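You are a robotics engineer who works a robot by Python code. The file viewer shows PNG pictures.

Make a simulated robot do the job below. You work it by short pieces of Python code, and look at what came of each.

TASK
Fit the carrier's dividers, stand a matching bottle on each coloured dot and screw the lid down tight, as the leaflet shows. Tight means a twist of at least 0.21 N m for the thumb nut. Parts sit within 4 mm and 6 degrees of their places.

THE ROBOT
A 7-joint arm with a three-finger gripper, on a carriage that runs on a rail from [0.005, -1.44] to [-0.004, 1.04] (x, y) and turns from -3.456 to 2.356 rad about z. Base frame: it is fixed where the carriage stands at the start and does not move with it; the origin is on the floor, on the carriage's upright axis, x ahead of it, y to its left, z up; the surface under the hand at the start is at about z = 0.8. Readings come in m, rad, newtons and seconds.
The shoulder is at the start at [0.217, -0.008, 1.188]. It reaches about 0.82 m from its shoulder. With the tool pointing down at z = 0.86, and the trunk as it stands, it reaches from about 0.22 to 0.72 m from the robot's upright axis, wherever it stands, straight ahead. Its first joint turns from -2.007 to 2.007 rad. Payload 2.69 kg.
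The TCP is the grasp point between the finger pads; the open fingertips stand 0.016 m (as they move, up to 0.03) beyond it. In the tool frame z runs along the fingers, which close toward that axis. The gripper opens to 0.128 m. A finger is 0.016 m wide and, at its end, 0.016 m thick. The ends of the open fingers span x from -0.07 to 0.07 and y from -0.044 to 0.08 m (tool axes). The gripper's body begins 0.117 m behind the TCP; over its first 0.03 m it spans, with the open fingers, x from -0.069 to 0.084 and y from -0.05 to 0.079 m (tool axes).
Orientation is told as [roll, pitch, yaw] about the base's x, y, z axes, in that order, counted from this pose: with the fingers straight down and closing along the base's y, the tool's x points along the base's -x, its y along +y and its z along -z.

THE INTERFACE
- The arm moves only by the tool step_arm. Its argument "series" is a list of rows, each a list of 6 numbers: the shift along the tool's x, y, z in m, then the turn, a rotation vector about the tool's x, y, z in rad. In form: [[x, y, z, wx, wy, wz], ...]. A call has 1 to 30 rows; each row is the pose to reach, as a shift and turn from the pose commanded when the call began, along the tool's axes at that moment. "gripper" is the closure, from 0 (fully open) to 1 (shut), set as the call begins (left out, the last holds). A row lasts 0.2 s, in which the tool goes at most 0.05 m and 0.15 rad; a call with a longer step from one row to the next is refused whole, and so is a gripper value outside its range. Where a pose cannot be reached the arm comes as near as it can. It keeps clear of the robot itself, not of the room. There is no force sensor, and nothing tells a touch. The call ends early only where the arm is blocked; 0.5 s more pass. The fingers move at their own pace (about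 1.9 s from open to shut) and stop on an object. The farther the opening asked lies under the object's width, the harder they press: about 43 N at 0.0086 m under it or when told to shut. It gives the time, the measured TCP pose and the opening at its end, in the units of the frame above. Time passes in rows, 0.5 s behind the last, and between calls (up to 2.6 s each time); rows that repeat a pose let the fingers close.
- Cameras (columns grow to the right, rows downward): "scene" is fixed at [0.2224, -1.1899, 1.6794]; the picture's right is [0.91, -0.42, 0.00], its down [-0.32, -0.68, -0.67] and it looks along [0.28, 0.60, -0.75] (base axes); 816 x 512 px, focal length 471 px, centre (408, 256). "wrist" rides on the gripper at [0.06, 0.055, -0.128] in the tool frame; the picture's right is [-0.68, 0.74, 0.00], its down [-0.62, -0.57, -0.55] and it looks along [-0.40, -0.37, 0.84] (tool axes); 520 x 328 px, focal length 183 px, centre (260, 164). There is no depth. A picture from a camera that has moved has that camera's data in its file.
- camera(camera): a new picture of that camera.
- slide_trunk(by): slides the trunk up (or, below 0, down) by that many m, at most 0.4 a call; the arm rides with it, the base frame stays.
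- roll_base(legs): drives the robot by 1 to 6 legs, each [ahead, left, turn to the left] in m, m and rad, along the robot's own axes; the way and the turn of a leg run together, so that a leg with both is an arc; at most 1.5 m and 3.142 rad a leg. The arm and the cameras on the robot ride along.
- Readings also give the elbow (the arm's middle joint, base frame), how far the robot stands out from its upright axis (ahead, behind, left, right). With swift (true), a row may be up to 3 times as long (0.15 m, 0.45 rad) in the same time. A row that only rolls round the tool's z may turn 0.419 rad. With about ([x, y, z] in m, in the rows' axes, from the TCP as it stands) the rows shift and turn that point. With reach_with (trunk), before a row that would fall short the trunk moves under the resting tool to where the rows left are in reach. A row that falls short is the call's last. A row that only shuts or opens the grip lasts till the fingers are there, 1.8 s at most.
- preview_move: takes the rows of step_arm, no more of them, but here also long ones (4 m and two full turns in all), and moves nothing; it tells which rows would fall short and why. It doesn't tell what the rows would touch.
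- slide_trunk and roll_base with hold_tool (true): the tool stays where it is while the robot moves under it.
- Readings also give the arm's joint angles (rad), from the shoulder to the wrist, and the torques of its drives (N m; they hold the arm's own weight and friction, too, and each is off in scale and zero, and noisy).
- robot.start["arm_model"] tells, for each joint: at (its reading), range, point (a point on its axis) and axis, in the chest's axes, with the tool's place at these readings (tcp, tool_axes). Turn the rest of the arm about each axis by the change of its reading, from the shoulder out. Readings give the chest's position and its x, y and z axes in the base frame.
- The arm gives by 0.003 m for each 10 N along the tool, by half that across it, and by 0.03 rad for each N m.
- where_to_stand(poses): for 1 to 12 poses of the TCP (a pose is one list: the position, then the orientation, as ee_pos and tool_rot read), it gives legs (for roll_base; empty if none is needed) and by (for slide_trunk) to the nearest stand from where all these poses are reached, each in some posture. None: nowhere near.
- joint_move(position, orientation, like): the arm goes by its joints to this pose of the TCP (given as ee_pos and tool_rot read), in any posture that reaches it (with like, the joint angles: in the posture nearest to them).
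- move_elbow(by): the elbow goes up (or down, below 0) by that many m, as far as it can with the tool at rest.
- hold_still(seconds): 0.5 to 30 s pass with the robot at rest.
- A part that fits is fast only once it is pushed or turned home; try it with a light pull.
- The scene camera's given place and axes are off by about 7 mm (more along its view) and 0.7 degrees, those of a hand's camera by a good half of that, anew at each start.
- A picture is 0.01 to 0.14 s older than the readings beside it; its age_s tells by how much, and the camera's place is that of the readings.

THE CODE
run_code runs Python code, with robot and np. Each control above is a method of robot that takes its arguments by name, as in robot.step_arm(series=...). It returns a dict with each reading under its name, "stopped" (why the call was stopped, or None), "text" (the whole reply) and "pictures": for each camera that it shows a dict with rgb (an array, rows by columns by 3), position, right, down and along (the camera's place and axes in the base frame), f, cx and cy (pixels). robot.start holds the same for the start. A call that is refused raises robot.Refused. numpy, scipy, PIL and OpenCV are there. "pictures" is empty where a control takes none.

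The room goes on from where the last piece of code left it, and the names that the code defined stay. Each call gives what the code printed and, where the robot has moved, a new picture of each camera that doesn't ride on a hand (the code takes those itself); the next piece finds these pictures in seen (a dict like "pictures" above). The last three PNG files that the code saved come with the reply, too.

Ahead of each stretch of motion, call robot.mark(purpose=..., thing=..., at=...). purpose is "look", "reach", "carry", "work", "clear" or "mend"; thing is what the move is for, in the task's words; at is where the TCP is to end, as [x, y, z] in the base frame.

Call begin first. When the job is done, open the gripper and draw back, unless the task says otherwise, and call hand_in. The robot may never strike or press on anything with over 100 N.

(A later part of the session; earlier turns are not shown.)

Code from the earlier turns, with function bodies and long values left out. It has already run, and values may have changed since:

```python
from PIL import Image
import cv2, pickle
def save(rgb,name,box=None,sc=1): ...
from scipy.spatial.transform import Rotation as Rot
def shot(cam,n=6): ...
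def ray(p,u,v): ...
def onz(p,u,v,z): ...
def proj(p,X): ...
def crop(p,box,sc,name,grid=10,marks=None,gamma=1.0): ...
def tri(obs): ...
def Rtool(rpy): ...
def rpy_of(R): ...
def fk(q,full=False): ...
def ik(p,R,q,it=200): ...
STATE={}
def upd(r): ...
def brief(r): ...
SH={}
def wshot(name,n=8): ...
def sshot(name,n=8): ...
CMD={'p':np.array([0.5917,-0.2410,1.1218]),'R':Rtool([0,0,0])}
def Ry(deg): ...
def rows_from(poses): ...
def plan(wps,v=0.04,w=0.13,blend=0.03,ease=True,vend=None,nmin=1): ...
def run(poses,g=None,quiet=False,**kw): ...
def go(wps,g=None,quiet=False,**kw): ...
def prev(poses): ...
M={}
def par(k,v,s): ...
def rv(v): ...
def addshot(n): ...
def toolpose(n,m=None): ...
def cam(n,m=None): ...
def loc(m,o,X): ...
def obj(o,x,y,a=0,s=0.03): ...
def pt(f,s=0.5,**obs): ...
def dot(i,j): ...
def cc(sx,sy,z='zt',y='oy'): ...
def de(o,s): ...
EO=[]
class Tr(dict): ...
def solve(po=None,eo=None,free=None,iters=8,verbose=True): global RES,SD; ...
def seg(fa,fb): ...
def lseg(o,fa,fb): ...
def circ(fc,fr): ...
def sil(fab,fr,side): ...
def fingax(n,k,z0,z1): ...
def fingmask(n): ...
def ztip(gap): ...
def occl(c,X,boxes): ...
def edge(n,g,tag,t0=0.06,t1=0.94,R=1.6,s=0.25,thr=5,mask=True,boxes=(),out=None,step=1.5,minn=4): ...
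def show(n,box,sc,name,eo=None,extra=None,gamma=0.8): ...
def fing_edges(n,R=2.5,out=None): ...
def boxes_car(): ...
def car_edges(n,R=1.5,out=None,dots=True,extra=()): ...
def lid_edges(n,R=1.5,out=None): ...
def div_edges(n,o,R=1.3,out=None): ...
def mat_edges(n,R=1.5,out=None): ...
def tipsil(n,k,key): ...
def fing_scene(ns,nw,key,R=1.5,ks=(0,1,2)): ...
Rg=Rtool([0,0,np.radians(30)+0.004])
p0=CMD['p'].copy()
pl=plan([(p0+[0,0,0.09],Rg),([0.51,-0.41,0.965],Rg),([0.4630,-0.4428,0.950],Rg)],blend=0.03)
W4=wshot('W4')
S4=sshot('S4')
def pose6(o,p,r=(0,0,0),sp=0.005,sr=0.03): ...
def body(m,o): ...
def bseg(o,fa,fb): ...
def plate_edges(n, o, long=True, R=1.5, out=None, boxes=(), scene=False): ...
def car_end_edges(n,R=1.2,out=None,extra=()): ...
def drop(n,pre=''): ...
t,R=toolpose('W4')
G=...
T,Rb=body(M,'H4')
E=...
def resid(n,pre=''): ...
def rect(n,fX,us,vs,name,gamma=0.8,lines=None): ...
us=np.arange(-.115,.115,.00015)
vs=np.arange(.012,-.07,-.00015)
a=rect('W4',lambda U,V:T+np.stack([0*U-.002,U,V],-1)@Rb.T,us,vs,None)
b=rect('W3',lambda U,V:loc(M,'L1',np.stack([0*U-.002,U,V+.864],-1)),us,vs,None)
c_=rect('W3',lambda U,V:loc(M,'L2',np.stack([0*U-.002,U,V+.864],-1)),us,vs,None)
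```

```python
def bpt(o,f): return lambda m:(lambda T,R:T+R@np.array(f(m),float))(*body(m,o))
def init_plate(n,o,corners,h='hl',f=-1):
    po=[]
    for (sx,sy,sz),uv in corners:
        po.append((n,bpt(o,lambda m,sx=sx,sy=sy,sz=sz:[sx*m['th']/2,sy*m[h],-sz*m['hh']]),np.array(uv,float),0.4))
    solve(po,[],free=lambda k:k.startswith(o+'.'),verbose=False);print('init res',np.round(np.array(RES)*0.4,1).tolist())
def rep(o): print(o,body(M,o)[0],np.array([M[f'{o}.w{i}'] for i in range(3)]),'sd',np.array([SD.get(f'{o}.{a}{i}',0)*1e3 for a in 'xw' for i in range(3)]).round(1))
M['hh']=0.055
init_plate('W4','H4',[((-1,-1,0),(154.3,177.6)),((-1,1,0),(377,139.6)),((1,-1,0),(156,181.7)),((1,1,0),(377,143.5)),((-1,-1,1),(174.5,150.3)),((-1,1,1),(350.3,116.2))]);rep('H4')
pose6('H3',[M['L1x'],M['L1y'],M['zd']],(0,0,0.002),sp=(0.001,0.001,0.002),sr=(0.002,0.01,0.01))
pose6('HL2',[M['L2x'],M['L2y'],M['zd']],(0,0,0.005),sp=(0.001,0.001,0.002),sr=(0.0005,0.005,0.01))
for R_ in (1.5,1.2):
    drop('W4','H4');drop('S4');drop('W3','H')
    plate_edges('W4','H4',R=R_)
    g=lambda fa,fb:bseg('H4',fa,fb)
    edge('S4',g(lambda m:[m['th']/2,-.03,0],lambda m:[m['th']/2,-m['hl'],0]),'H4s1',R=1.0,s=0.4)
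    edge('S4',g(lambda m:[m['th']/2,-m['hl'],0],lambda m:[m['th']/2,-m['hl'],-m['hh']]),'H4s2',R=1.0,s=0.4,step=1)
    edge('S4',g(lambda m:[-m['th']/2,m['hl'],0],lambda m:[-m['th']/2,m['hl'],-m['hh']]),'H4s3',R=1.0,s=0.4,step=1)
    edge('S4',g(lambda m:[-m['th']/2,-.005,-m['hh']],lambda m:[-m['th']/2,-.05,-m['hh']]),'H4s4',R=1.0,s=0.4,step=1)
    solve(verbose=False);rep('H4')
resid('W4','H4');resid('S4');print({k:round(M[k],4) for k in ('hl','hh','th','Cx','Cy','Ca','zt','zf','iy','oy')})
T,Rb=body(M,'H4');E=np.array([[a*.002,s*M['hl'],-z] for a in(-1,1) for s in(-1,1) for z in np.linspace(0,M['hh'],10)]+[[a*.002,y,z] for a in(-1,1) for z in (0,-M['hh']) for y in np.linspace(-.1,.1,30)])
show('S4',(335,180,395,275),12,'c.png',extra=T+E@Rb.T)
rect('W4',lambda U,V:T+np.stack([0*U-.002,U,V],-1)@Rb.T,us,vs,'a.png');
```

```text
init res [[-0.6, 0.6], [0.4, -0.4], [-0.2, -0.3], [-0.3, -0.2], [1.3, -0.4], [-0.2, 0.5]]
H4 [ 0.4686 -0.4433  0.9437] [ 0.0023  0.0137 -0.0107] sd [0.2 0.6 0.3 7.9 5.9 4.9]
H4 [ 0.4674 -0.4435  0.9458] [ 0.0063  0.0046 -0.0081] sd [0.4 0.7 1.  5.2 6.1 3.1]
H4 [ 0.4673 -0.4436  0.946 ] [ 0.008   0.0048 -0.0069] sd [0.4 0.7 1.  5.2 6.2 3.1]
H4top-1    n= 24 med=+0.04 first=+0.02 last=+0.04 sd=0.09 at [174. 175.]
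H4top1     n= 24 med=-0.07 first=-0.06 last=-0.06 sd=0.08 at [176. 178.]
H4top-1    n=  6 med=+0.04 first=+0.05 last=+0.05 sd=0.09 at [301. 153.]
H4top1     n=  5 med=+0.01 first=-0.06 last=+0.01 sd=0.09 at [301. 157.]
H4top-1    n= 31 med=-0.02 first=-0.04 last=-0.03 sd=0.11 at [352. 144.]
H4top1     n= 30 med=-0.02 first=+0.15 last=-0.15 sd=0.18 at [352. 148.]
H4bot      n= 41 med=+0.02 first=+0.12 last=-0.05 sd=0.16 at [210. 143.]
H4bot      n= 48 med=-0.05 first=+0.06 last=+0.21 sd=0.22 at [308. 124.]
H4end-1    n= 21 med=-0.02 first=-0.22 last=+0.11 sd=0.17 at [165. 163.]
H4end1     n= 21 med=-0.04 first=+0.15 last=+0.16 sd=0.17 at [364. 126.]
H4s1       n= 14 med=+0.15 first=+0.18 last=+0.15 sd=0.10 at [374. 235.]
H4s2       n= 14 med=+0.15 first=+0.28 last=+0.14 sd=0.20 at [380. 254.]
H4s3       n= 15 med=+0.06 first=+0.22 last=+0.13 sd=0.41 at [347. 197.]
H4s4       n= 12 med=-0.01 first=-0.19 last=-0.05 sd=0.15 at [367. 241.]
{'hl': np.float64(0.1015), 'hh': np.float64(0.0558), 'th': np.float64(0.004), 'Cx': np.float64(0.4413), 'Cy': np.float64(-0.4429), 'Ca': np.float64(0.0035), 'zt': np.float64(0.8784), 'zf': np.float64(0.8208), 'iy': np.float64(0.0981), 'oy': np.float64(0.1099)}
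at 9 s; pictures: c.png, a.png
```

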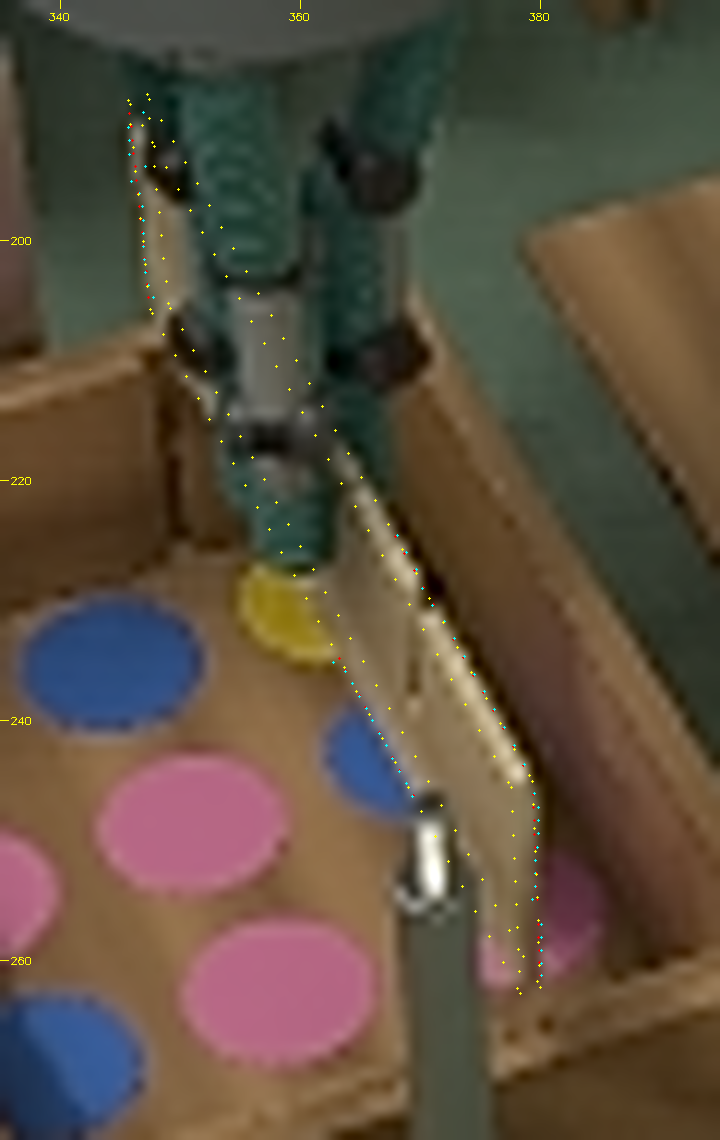

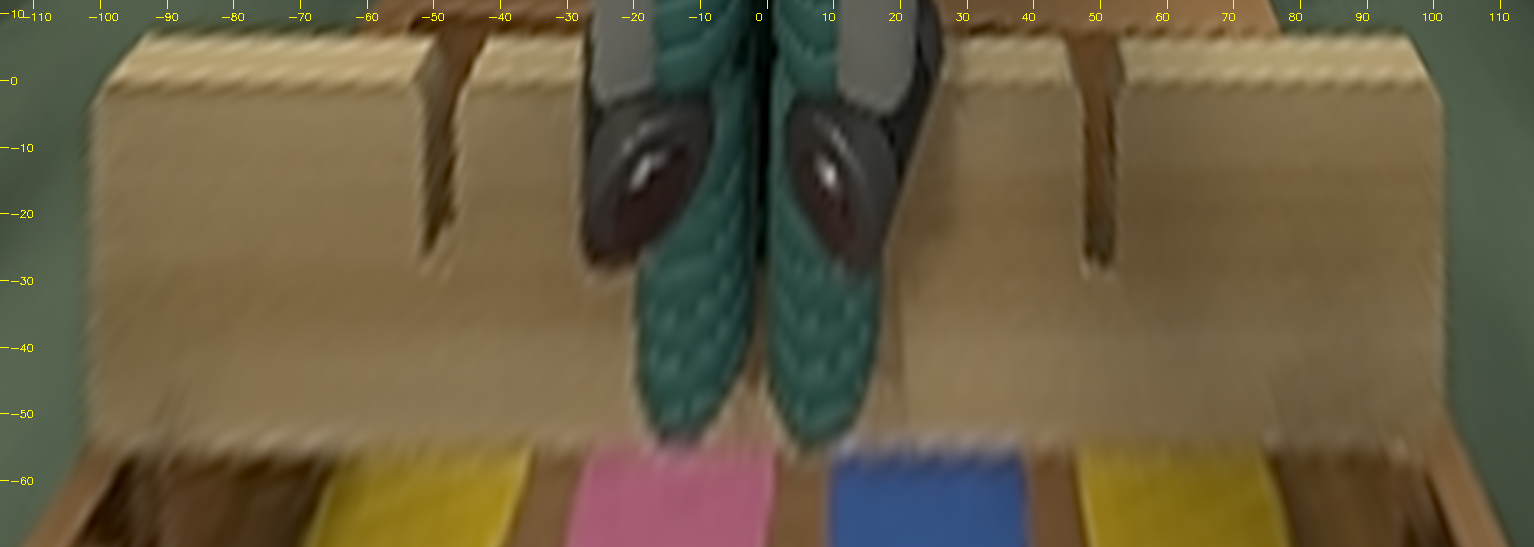

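```python
def corr(T,Rb,Tt,Rt,n,gain_rot=(1,1,1)):
    """new command that takes body pose (T,Rb) to (Tt,Rt), given the tool pose of shot n"""
    t,R=toolpose(n);w=Rot.from_matrix(Rt@Rb.T).as_rotvec()*np.array(gain_rot);D=rv(w)
    tn=Tt+D@(t-T)
    return CMD['p']+(tn-t),D@CMD['R']
def botpose(o):
    T,Rb=body(M,o);return T+Rb@[0,0,-M['hh']],Rb
Tb,Rb=botpose('H4');tg=loc(M,'C',[0.025,0,M['zt']+0.0025]);print(Tb,tg)
pn,Rn=corr(Tb,Rb,tg,rv([0,0,M['Ca']]),'W4',(0.65,0.4,1));print(pn-CMD['p'],rpy_of(Rn))
r=go([(pn,Rn)],nmin=2)
W5=wshot('W5');addshot('W5');S5=sshot('S5')
def carry_pose(o,n0,n1,o1,sp=(0.001,0.003,0.003),sr=(0.02,0.01,0.02)):
    T,Rb=body(M,o);t0,R0=toolpose(n0);t1,R1=toolpose(n1);D=R1@R0.T
    pose6(o1,t1+D@(T-t0),Rot.from_matrix(D@Rb).as_rotvec(),sp,sr)
carry_pose('H4','W4','W5','H5',sp=(0.0007,0.001,0.001),sr=(0.006,0.006,0.01))
def long_scene(ns,o):
    g=lambda fa,fb:bseg(o,fa,fb)
    edge(ns,g(lambda m:[m['th']/2,-.03,0],lambda m:[m['th']/2,-m['hl'],0]),o+'s1',R=1.0,s=0.4)
    edge(ns,g(lambda m:[m['th']/2,-m['hl'],0],lambda m:[m['th']/2,-m['hl'],-m['hh']]),o+'s2',R=1.0,s=0.4,step=1)
    edge(ns,g(lambda m:[-m['th']/2,m['hl'],0],lambda m:[-m['th']/2,m['hl'],-m['hh']]),o+'s3',R=1.0,s=0.4,step=1)
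    edge(ns,g(lambda m:[-m['th']/2,-.005,-m['hh']],lambda m:[-m['th']/2,-.05,-m['hh']]),o+'s4',R=1.0,s=0.4,step=1)
def heldbox(o,h='hl'):
    T,Rb=body(M,o);M.update(Hbx=T[0],Hby=T[1],Hba=float(np.arctan2(-Rb[0,1],Rb[1,1])))
    return [('Hb',[-.004,-M[h]-.003,T[2]-0.06],[.004,M[h]+.003,T[2]+0.002])]
for R_ in (1.8,1.2):
    drop('W5');drop('S5');hb=heldbox('H5')
    car_edges('W5',R_,extra=hb);car_end_edges('W5',min(R_,1.5),extra=hb);plate_edges('W5','H5',R=R_);long_scene('S5','H5')
    solve(verbose=False)
rep('H5');print(botpose('H5')[0],loc(M,'C',[0.025,0,M['zt']]),M['Ca']);resid('W5','H5')
us2=np.arange(-.12,.12,.00015);vs2=np.arange(.04,-.04,-.00015)
a=rect('W5',lambda U,V:loc(M,'C',np.stack([V,U,0*U+M['zt']],-1)),us2,vs2,None)
b=rect('W4',lambda U,V:loc(M,'C',np.stack([V,U,0*U+M['zt']],-1)),us2,vs2,None)
Image.fromarray(np.vstack([a,b])).save('a.png')
```

```text
[ 0.467  -0.4432  0.8902] [ 0.4663 -0.4428  0.8809]
[-0.0008  0.0006 -0.0093] [-0.0055  0.001   0.538 ]
t 10.3 pos [ 0.464  -0.4435  0.9409] rot [-0.002  0.     0.537] gap 0.0053 stop None
  q [ 0.501  0.002  0.588  2.203 -0.103  0.405 -1.141] tau [  0.95   0.33 -13.    -3.63   0.27   0.18  -0.09] base [0.0034, -0.2185, 0.001] chest [0.0005, -0.2216, 1.2074]
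  err mm [ 1.8 -1.3  0.2] mrad [ 3.5  0.9 -1. ]
H5 [ 0.467  -0.4438  0.938 ] [0.0086 0.0062 0.0017] sd [0.3 0.5 0.7 3.8 4.1 2.4]
[ 0.4666 -0.4433  0.8822] [ 0.4666 -0.4432  0.8789] 0.003565023249971963
H5top-1    n= 24 med=+0.05 first=+0.01 last=+0.04 sd=0.09 at [174. 175.]
H5top1     n= 24 med=-0.03 first=-0.05 last=-0.03 sd=0.08 at [176. 178.]
H5top-1    n=  6 med=+0.12 first=+0.07 last=+0.08 sd=0.11 at [300. 153.]
H5top1     n=  5 med=+0.02 first=-0.02 last=-0.08 sd=0.09 at [301. 157.]
H5top-1    n= 31 med=+0.03 first=+0.01 last=+0.04 sd=0.10 at [352. 144.]
H5top1     n= 30 med=-0.03 first=-0.06 last=+0.00 sd=0.08 at [352. 148.]
H5bot      n= 41 med=+0.07 first=+0.08 last=+0.26 sd=0.18 at [210. 143.]
H5bot      n= 49 med=-0.04 first=+0.00 last=-0.04 sd=0.16 at [307. 125.]
H5end-1    n= 21 med=+0.01 first=-0.36 last=-0.03 sd=0.23 at [165. 163.]
H5end1     n= 18 med=-0.02 first=+0.08 last=+0.05 sd=0.12 at [365. 127.]
at 10 s; pictures: scene, a.png
```

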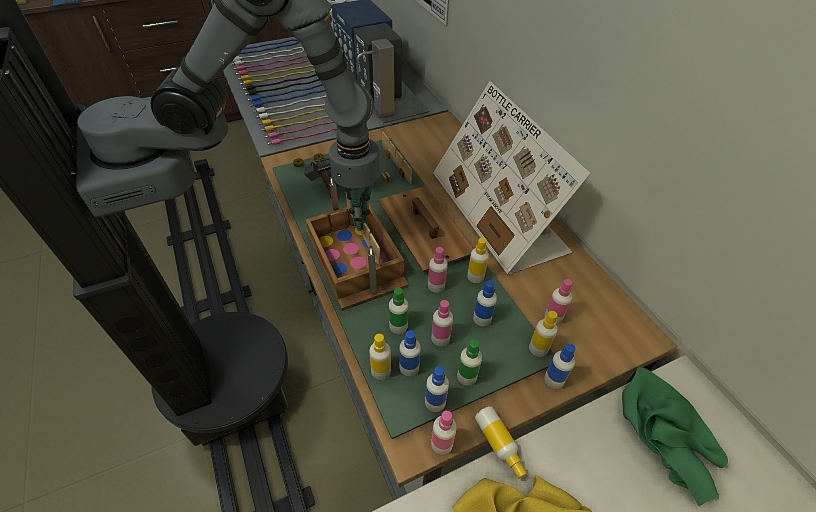

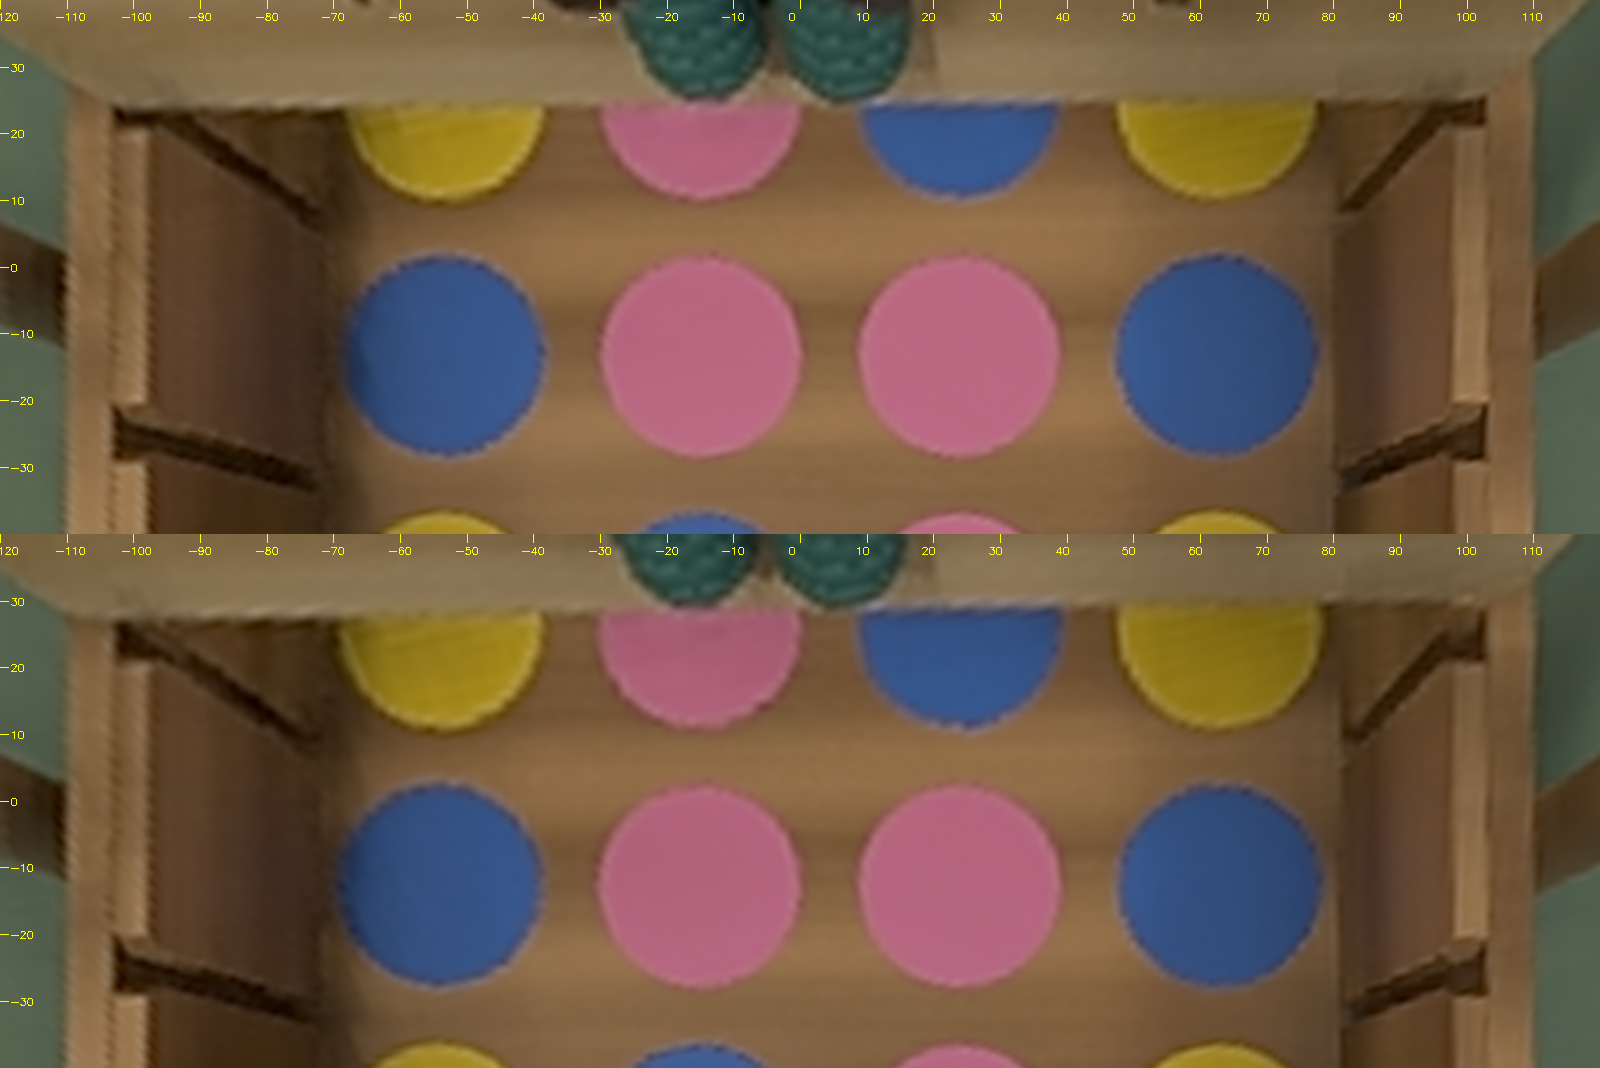

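```python
p0=CMD['p'].copy()
r=go([(p0+[0,0,-0.014],CMD['R'])],v=0.008)
ez=r['ee_pos'][2]-CMD['p'][2]
if ez<0.0025:
    r=run([(p0+[0,0,-d],CMD['R']) for d in (0.024,0.037,0.049,0.057,0.0615)])
W6=wshot('W6');addshot('W6');S6=sshot('S6')
crop(W6,(100,20,420,260),5,'c.png',20,gamma=0.8)
crop(S6,(295,150,420,315),7,'b.png',10,gamma=0.75)
```

```text
t 11.0 pos [ 0.4625 -0.4415  0.9277] rot [0.    0.    0.538] gap 0.0053 stop None
  q [ 0.497  0.005  0.632  2.204 -0.091  0.353 -1.127] tau [  1.35   0.28 -13.57  -3.37   0.44  -0.01  -0.08] base [0.0034, -0.2185, 0.001] chest [0.0003, -0.2216, 1.2074]
  err mm [0.3 0.7 1. ] mrad [ 5.2  1.9 -0. ]
t 12.7 pos [ 0.4632 -0.442   0.8807] rot [-0.006  0.001  0.542] gap 0.0053 stop None
  q [ 0.487  0.019  0.789  2.194 -0.068  0.178 -1.068] tau [  2.19  -0.03 -13.03  -2.49   0.61  -0.17   0.24] base [0.0034, -0.2185, 0.001] chest [0.0002, -0.2215, 1.2074]
  err mm [1.  0.2 1.5] mrad [-0.5 -0.3  4. ]
at 13 s; pictures: scene, c.png, b.png
```

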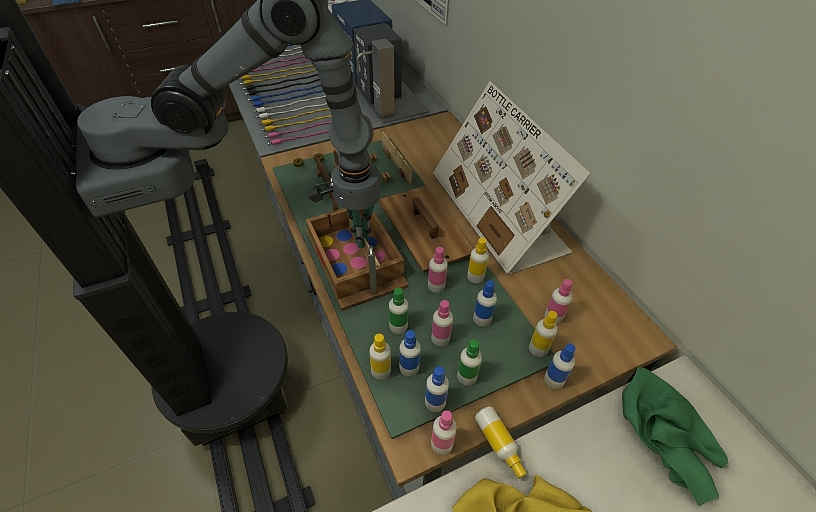

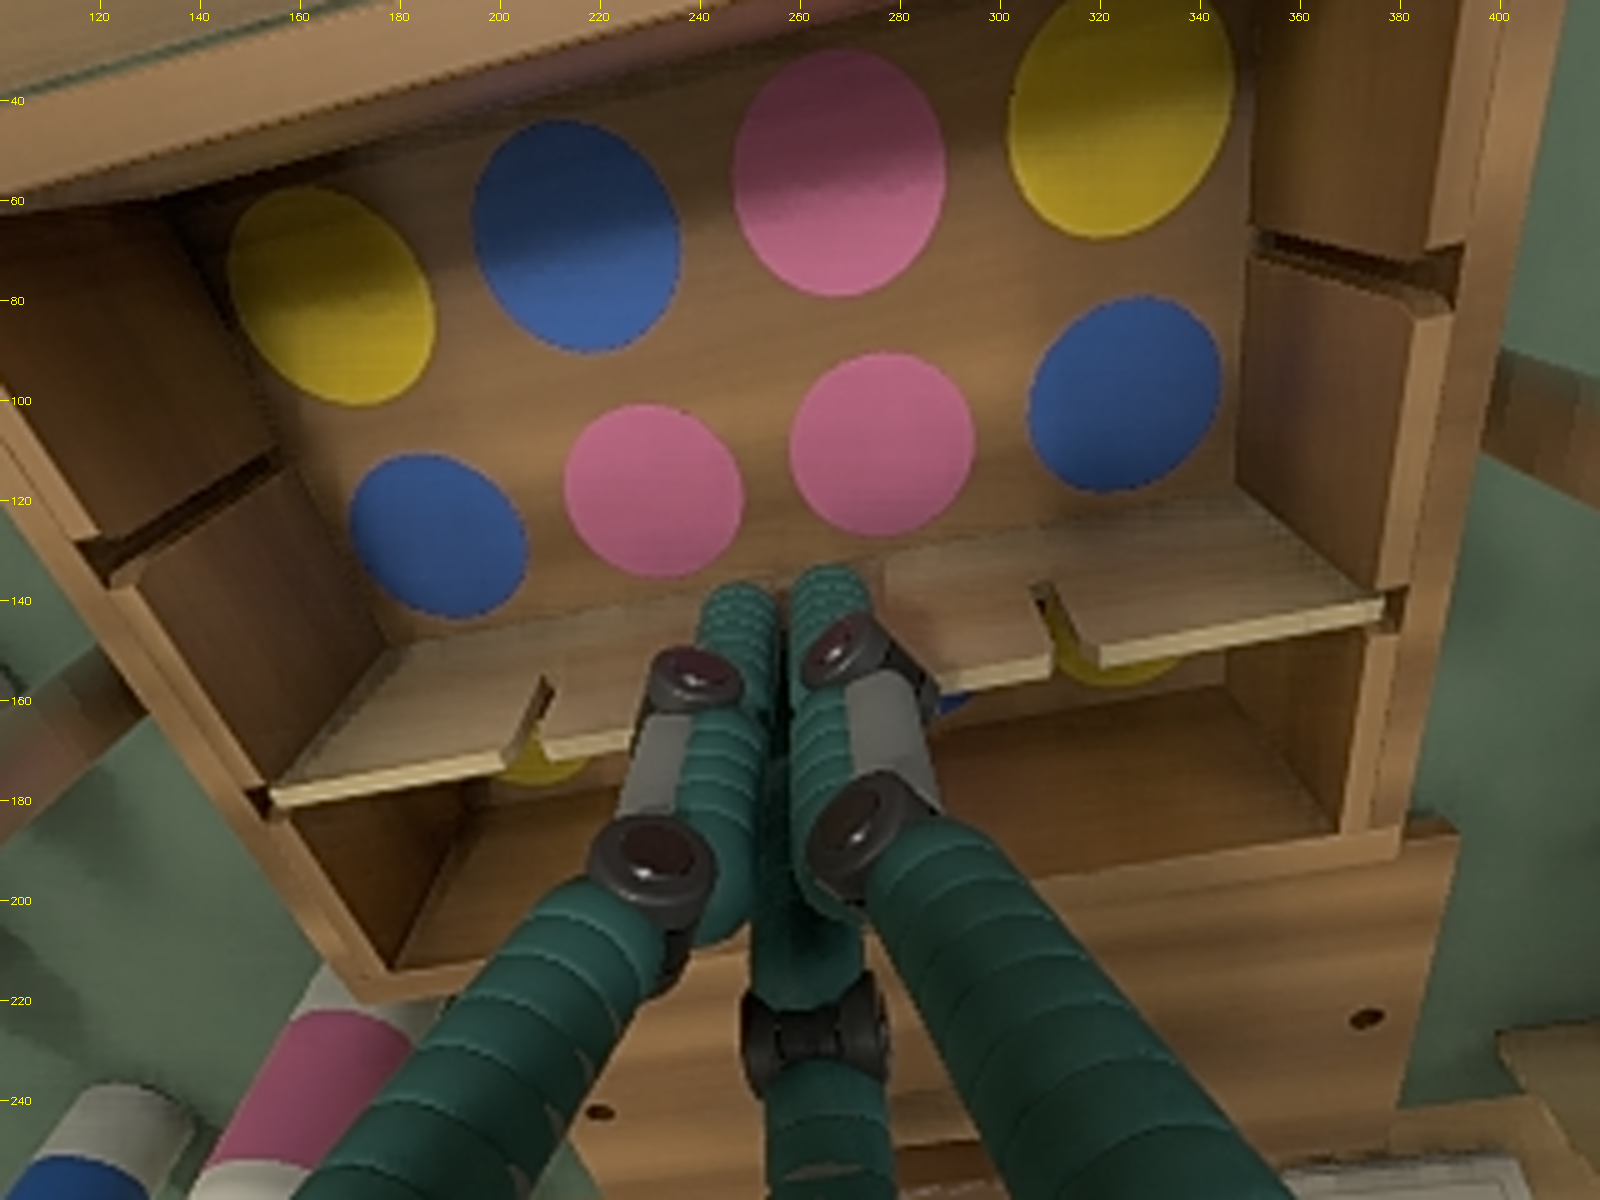

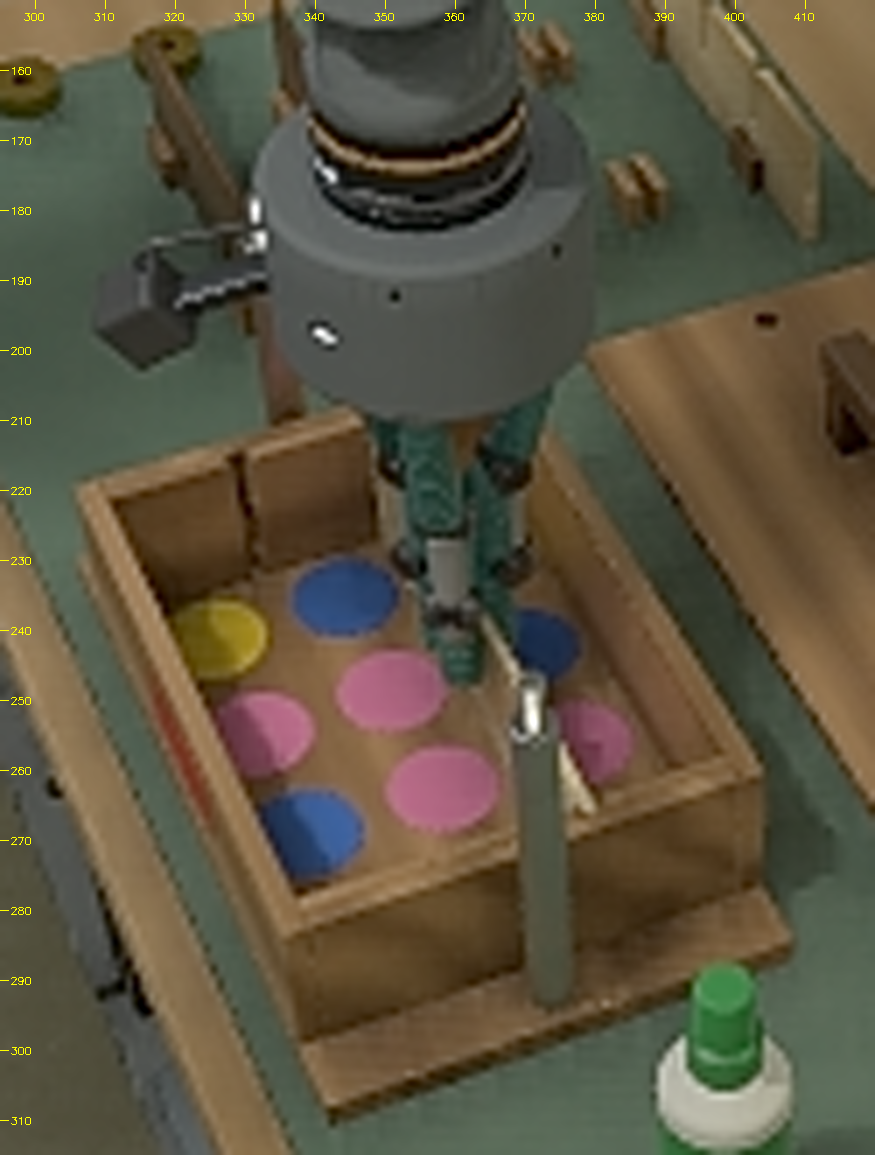

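```python
def fit_held(n,o,ns=None,long=True,Rs=(1.8,1.2),sc=None,extra=(),full=True):
    for R_ in Rs:
        drop(n)
        if ns: drop(ns)
        hb=heldbox(o,'hl' if long else 'hs')+list(extra)
        car_edges(n,R_,extra=hb);car_end_edges(n,min(R_,1.5),extra=hb);plate_edges(n,o,long,R=R_,boxes=boxes_car()+list(extra))
        if ns and sc: sc(ns,o)
        solve(verbose=False,free=None if full else (lambda k:k.startswith(o+'.') or k.startswith(n+'.')))
    rep(o)
carry_pose('H5','W5','W6','H6',sp=(0.0007,0.001,0.001),sr=(0.006,0.006,0.01))
fit_held('W6','H6');print({k:round(M[k],4) for k in ('hl','hh','th','Cx','Cy','Ca','zt','zf','iy','oy')},botpose('H6')[0])
robot.mark(purpose='work',thing='long divider',at=list(CMD['p']+[0,0,-0.003]))
r=go([(CMD['p']+[0,0,-0.003],CMD['R'])])
W7=wshot('W7');addshot('W7');carry_pose('H6','W6','W7','H7',sp=(0.0007,0.001,0.001),sr=(0.006,0.006,0.01))
fit_held('W7','H7');print(botpose('H7')[0],M['zf'],toolpose('W6')[0],toolpose('W7')[0])
```

```text
H6 [ 0.4669 -0.443   0.8778] [ 0.0036 -0.0031  0.0047] sd [0.5 1.  0.8 5.3 4.2 3.4]
{'hl': np.float64(0.1015), 'hh': np.float64(0.0552), 'th': np.float64(0.0041), 'Cx': np.float64(0.4417), 'Cy': np.float64(-0.4433), 'Ca': np.float64(0.0039), 'zt': np.float64(0.879), 'zf': np.float64(0.8216), 'iy': np.float64(0.0981), 'oy': np.float64(0.11)} [ 0.4671 -0.4428  0.8225]
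t 13.0 pos [ 0.4631 -0.442   0.8806] rot [-0.006 -0.001  0.539] gap 0.0053 stop None
  q [ 0.489  0.017  0.792  2.194 -0.059  0.173 -1.073] tau [ 1.24 -0.06 -9.26 -2.11  0.61 -0.03  0.12] base [0.0034, -0.2185, 0.001] chest [-0.0002, -0.2204, 1.2069]
  err mm [0.9 0.2 4.4] mrad [ 0.6 -2.   1. ]
H7 [ 0.4668 -0.4431  0.8776] [ 0.0027 -0.0075  0.0019] sd [0.5 1.  0.8 5.3 4.  3.4]
[ 0.4673 -0.443   0.8226] 0.8216319574362859 [ 0.4629 -0.4417  0.8805] [ 0.4628 -0.4418  0.8804]
at 13 s; pictures: scene
```

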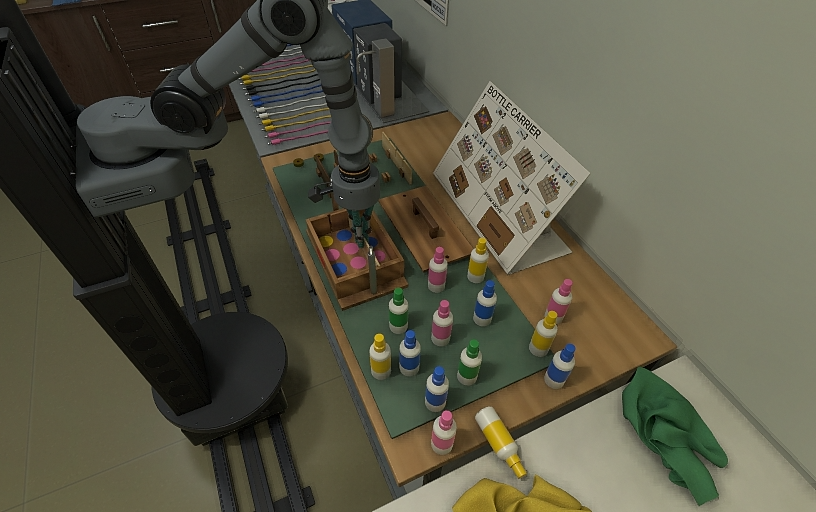

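```python
drop('W3','L2');drop('W3','HL2')
for R_ in (1.5,1.2):
    drop('W3','HL2');drop('W2','HL2');drop('W1','HL2')
    plate_edges('W3','HL2',R=R_,boxes=[('L1',[-.003,-.103,.8],[.003,.103,.866])]);plate_edges('W2','HL2',R=R_,boxes=[('L1',[-.003,-.103,.8],[.003,.103,.866])])
    solve(verbose=False)
rep('HL2');print(M['L2x'],M['L2y'],M['L2a'])
T=body(M,'HL2')[0]
Rg=Rtool([0.002,0,np.radians(30)+0.004])
tgt=np.array([T[0]-0.0036-0.0006,T[1]-0.0005,0.870])
robot.mark(purpose='clear',thing='long divider',at=[0.4625,-0.442,0.94])
p0=CMD['p'].copy()
r=run([(p0+[0,0,0.003],CMD['R']),(p0+[0,0,0.004],CMD['R'])],g=0.68)
robot.mark(purpose='reach',thing='long divider',at=list(tgt))
pl=plan([([p0[0],p0[1],0.955],CMD['R']),([0.53,-0.39,0.965],Rg),([tgt[0],tgt[1],0.955],Rg),(tgt,Rg)],blend=0.03)
print(np.array([p for p,R in pl]))
r=run(pl)
W8=wshot('W8');addshot('W8')
crop(W8,(100,40,420,240),5,'c.png',20,gamma=0.8)
```

```text
HL2 [ 0.6849 -0.1422  0.8625] [ 0.     -0.0061  0.0037] sd [0.4 0.4 0.7 0.5 3.9 1.7]
0.6861325965828529 -0.1422944086882684 0.007249945248933818
t 13.9 pos [ 0.464  -0.4413  0.8792] rot [-0.007 -0.001  0.54 ] gap 0.0408 stop None
  q [ 0.49   0.016  0.792  2.194 -0.051  0.171 -1.08 ] tau [  0.33   0.94 -13.47  -2.6    0.23   0.17  -0.04] base [0.0035, -0.2185, 0.001] chest [0.0022, -0.2211, 1.2089]
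  err mm [ 1.8  0.9 -1. ] mrad [-0.3 -2.5  2. ]
[[ 0.4622 -0.4422  0.8994]
 [ 0.4636 -0.4411  0.9376]
 [ 0.4867 -0.4233  0.9586]
 [ 0.5165 -0.3996  0.9628]
 [ 0.5415 -0.3707  0.9641]
 [ 0.5616 -0.3381  0.9629]
 [ 0.5816 -0.3054  0.9616]
 [ 0.6015 -0.2727  0.9603]
 [ 0.6214 -0.2399  0.9589]
 [ 0.6414 -0.2072  0.9576]
 [ 0.6613 -0.1745  0.9563]
 [ 0.6787 -0.1459  0.9423]
 [ 0.6807 -0.1427  0.9045]
 [ 0.6807 -0.1427  0.8796]
 [ 0.6807 -0.1427  0.87  ]]
t 17.3 pos [ 0.681  -0.143   0.8699] rot [0.    0.003 0.528] gap 0.0408 stop None
  q [-0.035 -0.122  1.169  1.175 -0.248  0.93  -0.614] tau [  1.24   0.16 -19.87  -5.91   0.44   0.    -0.01] base [0.0034, -0.2185, 0.001] chest [0.0017, -0.2209, 1.209]
  err mm [ 0.3 -0.3 -0.1] mrad [-3.2  1.6  0.4]
at 17 s; pictures: scene, c.png
```

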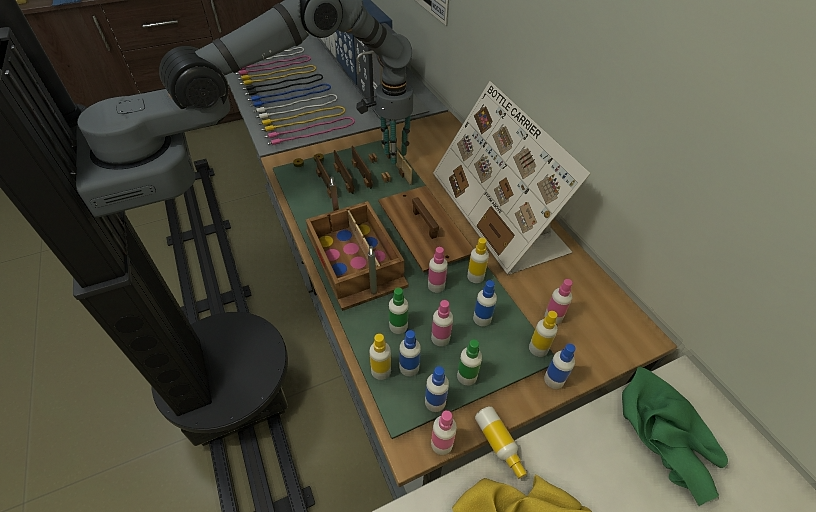

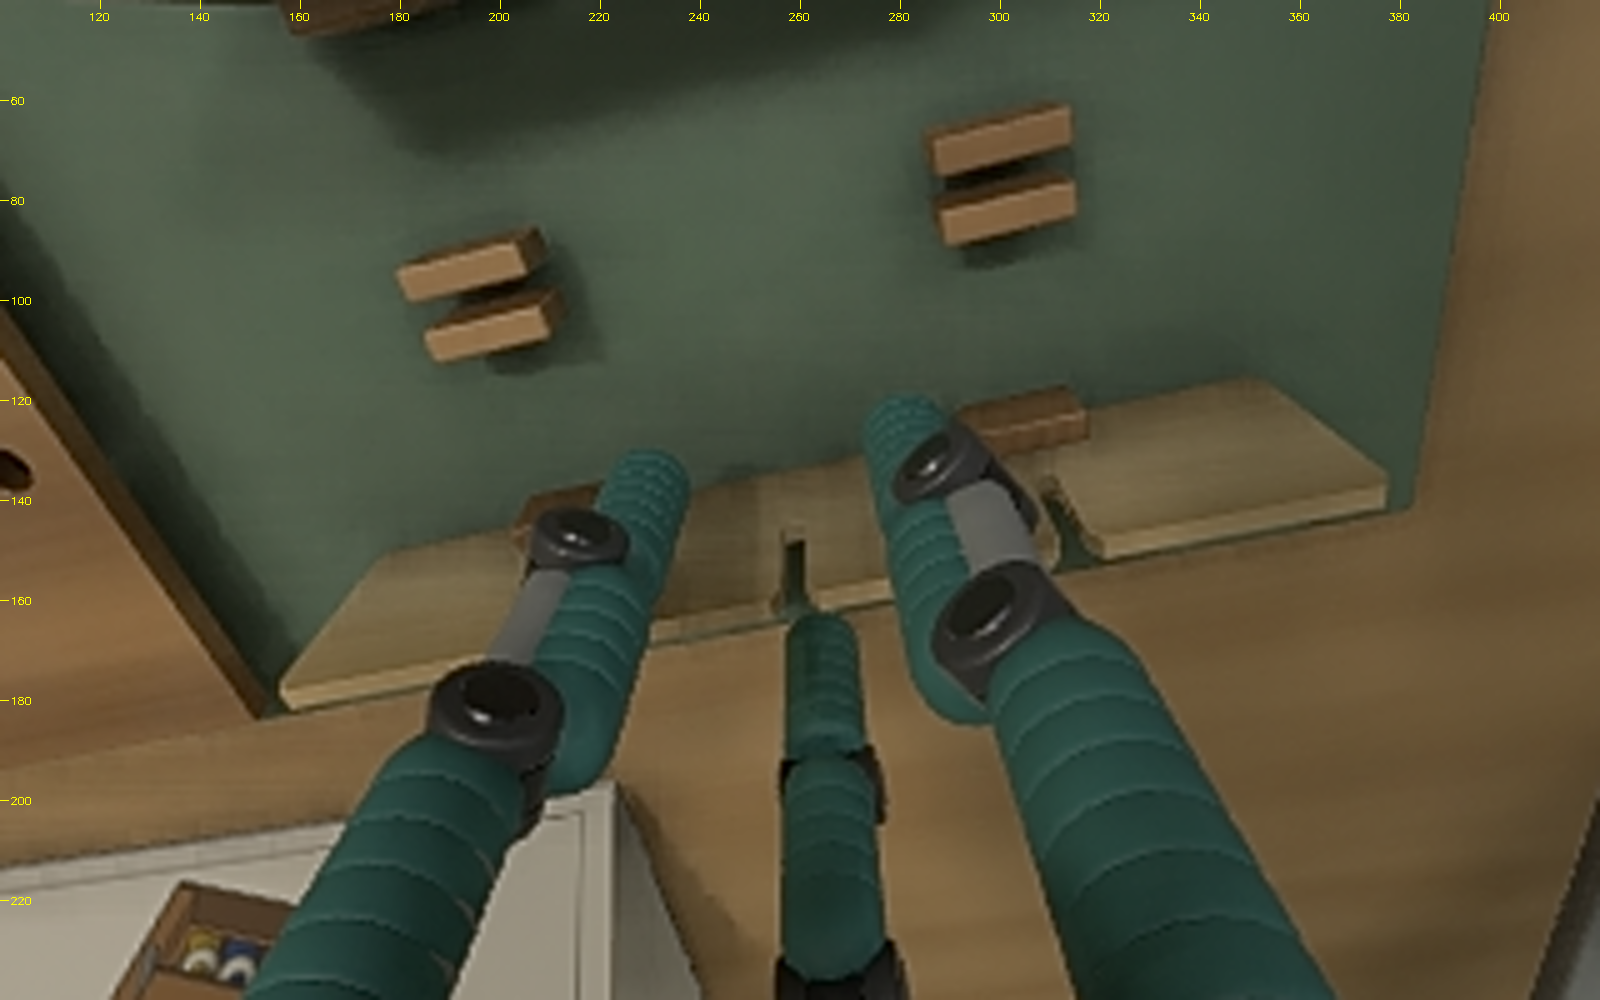

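```python
r=run([(CMD['p'],CMD['R'])],g=1.0)
def chestpos(): return np.array([0.0008,CHY,STATE['chest position'][2]])
CHY=-0.2213
def sim(poses,q=None,ch=None,pr=True):
    q=np.array(STATE['joint angles']) if q is None else q; ch=chestpos() if ch is None else ch
    for p,R in poses:
        q,e=ik(p-ch,R,q,60)
        if pr: print(np.round(p,3),np.round(q,2),round(e,4))
    return q
p0=CMD['p'].copy();Rp=Rtool([0,0,np.radians(30)+0.008])
pl=plan([(p0+[0,0,0.09],Rg),([0.53,-0.4430,0.962],Rp),([0.425,-0.4430,0.958],Rp),([0.4123,-0.4430,0.944],Rp)],blend=0.025)
q=sim(pl);sim([(np.array([0.4123,-0.443,z]),Rp) for z in (0.92,0.9,0.88)],q);prev(pl)
```

```text
t 18.4 pos [ 0.681  -0.1431  0.8698] rot [0.    0.003 0.528] gap 0.0063 stop None
  q [-0.035 -0.122  1.169  1.176 -0.248  0.929 -0.614] tau [  0.82   0.28 -19.72  -5.93   0.28   0.12  -0.06] base [0.0034, -0.2185, 0.001] chest [0.0019, -0.2209, 1.209]
  err mm [ 0.3 -0.4 -0.2] mrad [-3.2  1.6  0.4]
[ 0.681 -0.143  0.889] [-0.03 -0.12  1.12  1.19 -0.25  0.96 -0.63] 0.0
[ 0.681 -0.143  0.926] [-0.03 -0.13  1.04  1.21 -0.28  1.05 -0.65] 0.0
[ 0.675 -0.154  0.958] [-0.01 -0.13  0.95  1.26 -0.29  1.1  -0.68] 0.0
[ 0.659 -0.187  0.96 ] [ 0.04 -0.13  0.88  1.4  -0.27  1.01 -0.71] 0.0
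[ 0.642 -0.22   0.961] [ 0.09 -0.12  0.82  1.53 -0.24  0.93 -0.74] 0.0
[ 0.625 -0.253  0.961] [ 0.14 -0.11  0.78  1.63 -0.22  0.86 -0.78] 0.0
[ 0.609 -0.286  0.961] [ 0.19 -0.1   0.74  1.71 -0.21  0.81 -0.83] 0.0
[ 0.592 -0.319  0.961] [ 0.24 -0.08  0.71  1.78 -0.2   0.76 -0.89] 0.0
[ 0.575 -0.352  0.961] [ 0.29 -0.06  0.68  1.83 -0.19  0.73 -0.95] 0.0
[ 0.559 -0.385  0.962] [ 0.35 -0.05  0.67  1.86 -0.18  0.71 -1.02] 0.0
[ 0.542 -0.419  0.962] [ 0.41 -0.03  0.66  1.89 -0.18  0.69 -1.09] 0.0
[ 0.515 -0.442  0.961] [ 0.46 -0.01  0.62  1.97 -0.16  0.64 -1.14] 0.0
[ 0.478 -0.443  0.96 ] [ 0.49  0.    0.56  2.13 -0.13  0.53 -1.15] 0.0
[ 0.441 -0.443  0.958] [ 0.52  0.02  0.5   2.28 -0.1   0.41 -1.17] 0.0
[ 0.419 -0.443  0.951] [ 0.54  0.03  0.49  2.37 -0.08  0.32 -1.18] 0.0
[ 0.412 -0.443  0.944] [ 0.54  0.04  0.51  2.4  -0.07  0.27 -1.18] 0.0
[ 0.412 -0.443  0.92 ] [ 0.54  0.04  0.6   2.4  -0.04  0.16 -1.15] 0.0
[ 0.412 -0.443  0.9  ] [ 0.53  0.05  0.68  2.39 -0.02  0.08 -1.13] 0.0
[ 0.412 -0.443  0.88 ] [ 0.53  0.05  0.76  2.38  0.01  0.   -1.12] 0.0
every row is in reach
at 18 s; pictures: scene
```

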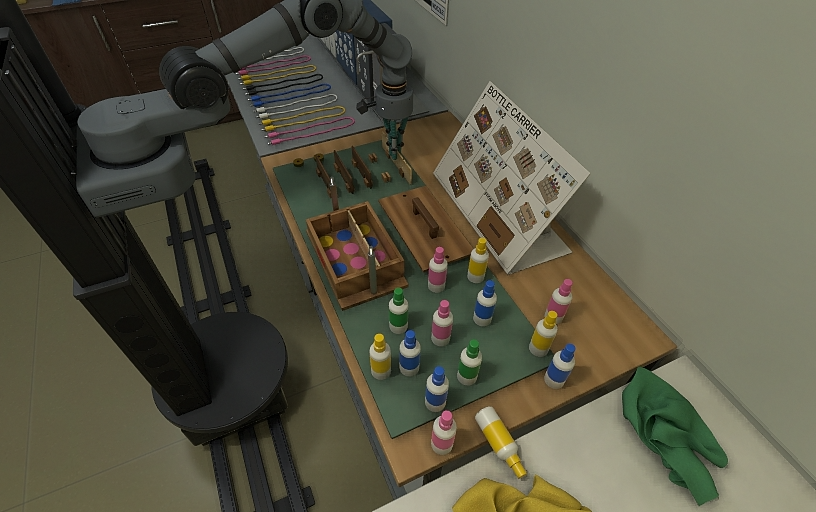

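```python
robot.mark(purpose='carry',thing='long divider',at=[0.4127,-0.443,0.881])
r=run(pl)
W9=wshot('W9');addshot('W9');S9=sshot('S9')
carry_pose('H5','W5','W9','H9',sp=(0.001,0.002,0.002),sr=(0.008,0.008,0.02))
T,Rb=body(M,'H9');E=np.array([[a*.002,s*M['hl'],-z] for a in(-1,1) for s in(-1,1) for z in np.linspace(0,M['hh'],10)]+[[a*.002,y,z] for a in(-1,1) for z in (0,-M['hh']) for y in np.linspace(-.1,.1,30)])
show('W9',(130,60,400,220),6,'c.png',extra=T+E@Rb.T)
```

```text
t 22.0 pos [ 0.4129 -0.4406  0.9443] rot [-0.002  0.     0.528] gap 0.006 stop None
  q [ 0.538  0.035  0.503  2.403 -0.073  0.272 -1.162] tau [  0.26   0.81 -10.62  -3.13   0.23   0.19  -0.06] base [0.0034, -0.2185, 0.001] chest [0.0019, -0.2209, 1.209]
  err mm [0.6 2.4 0.3] mrad [-1.7 -1.  -3.6]
at 22 s; pictures: scene, c.png
```

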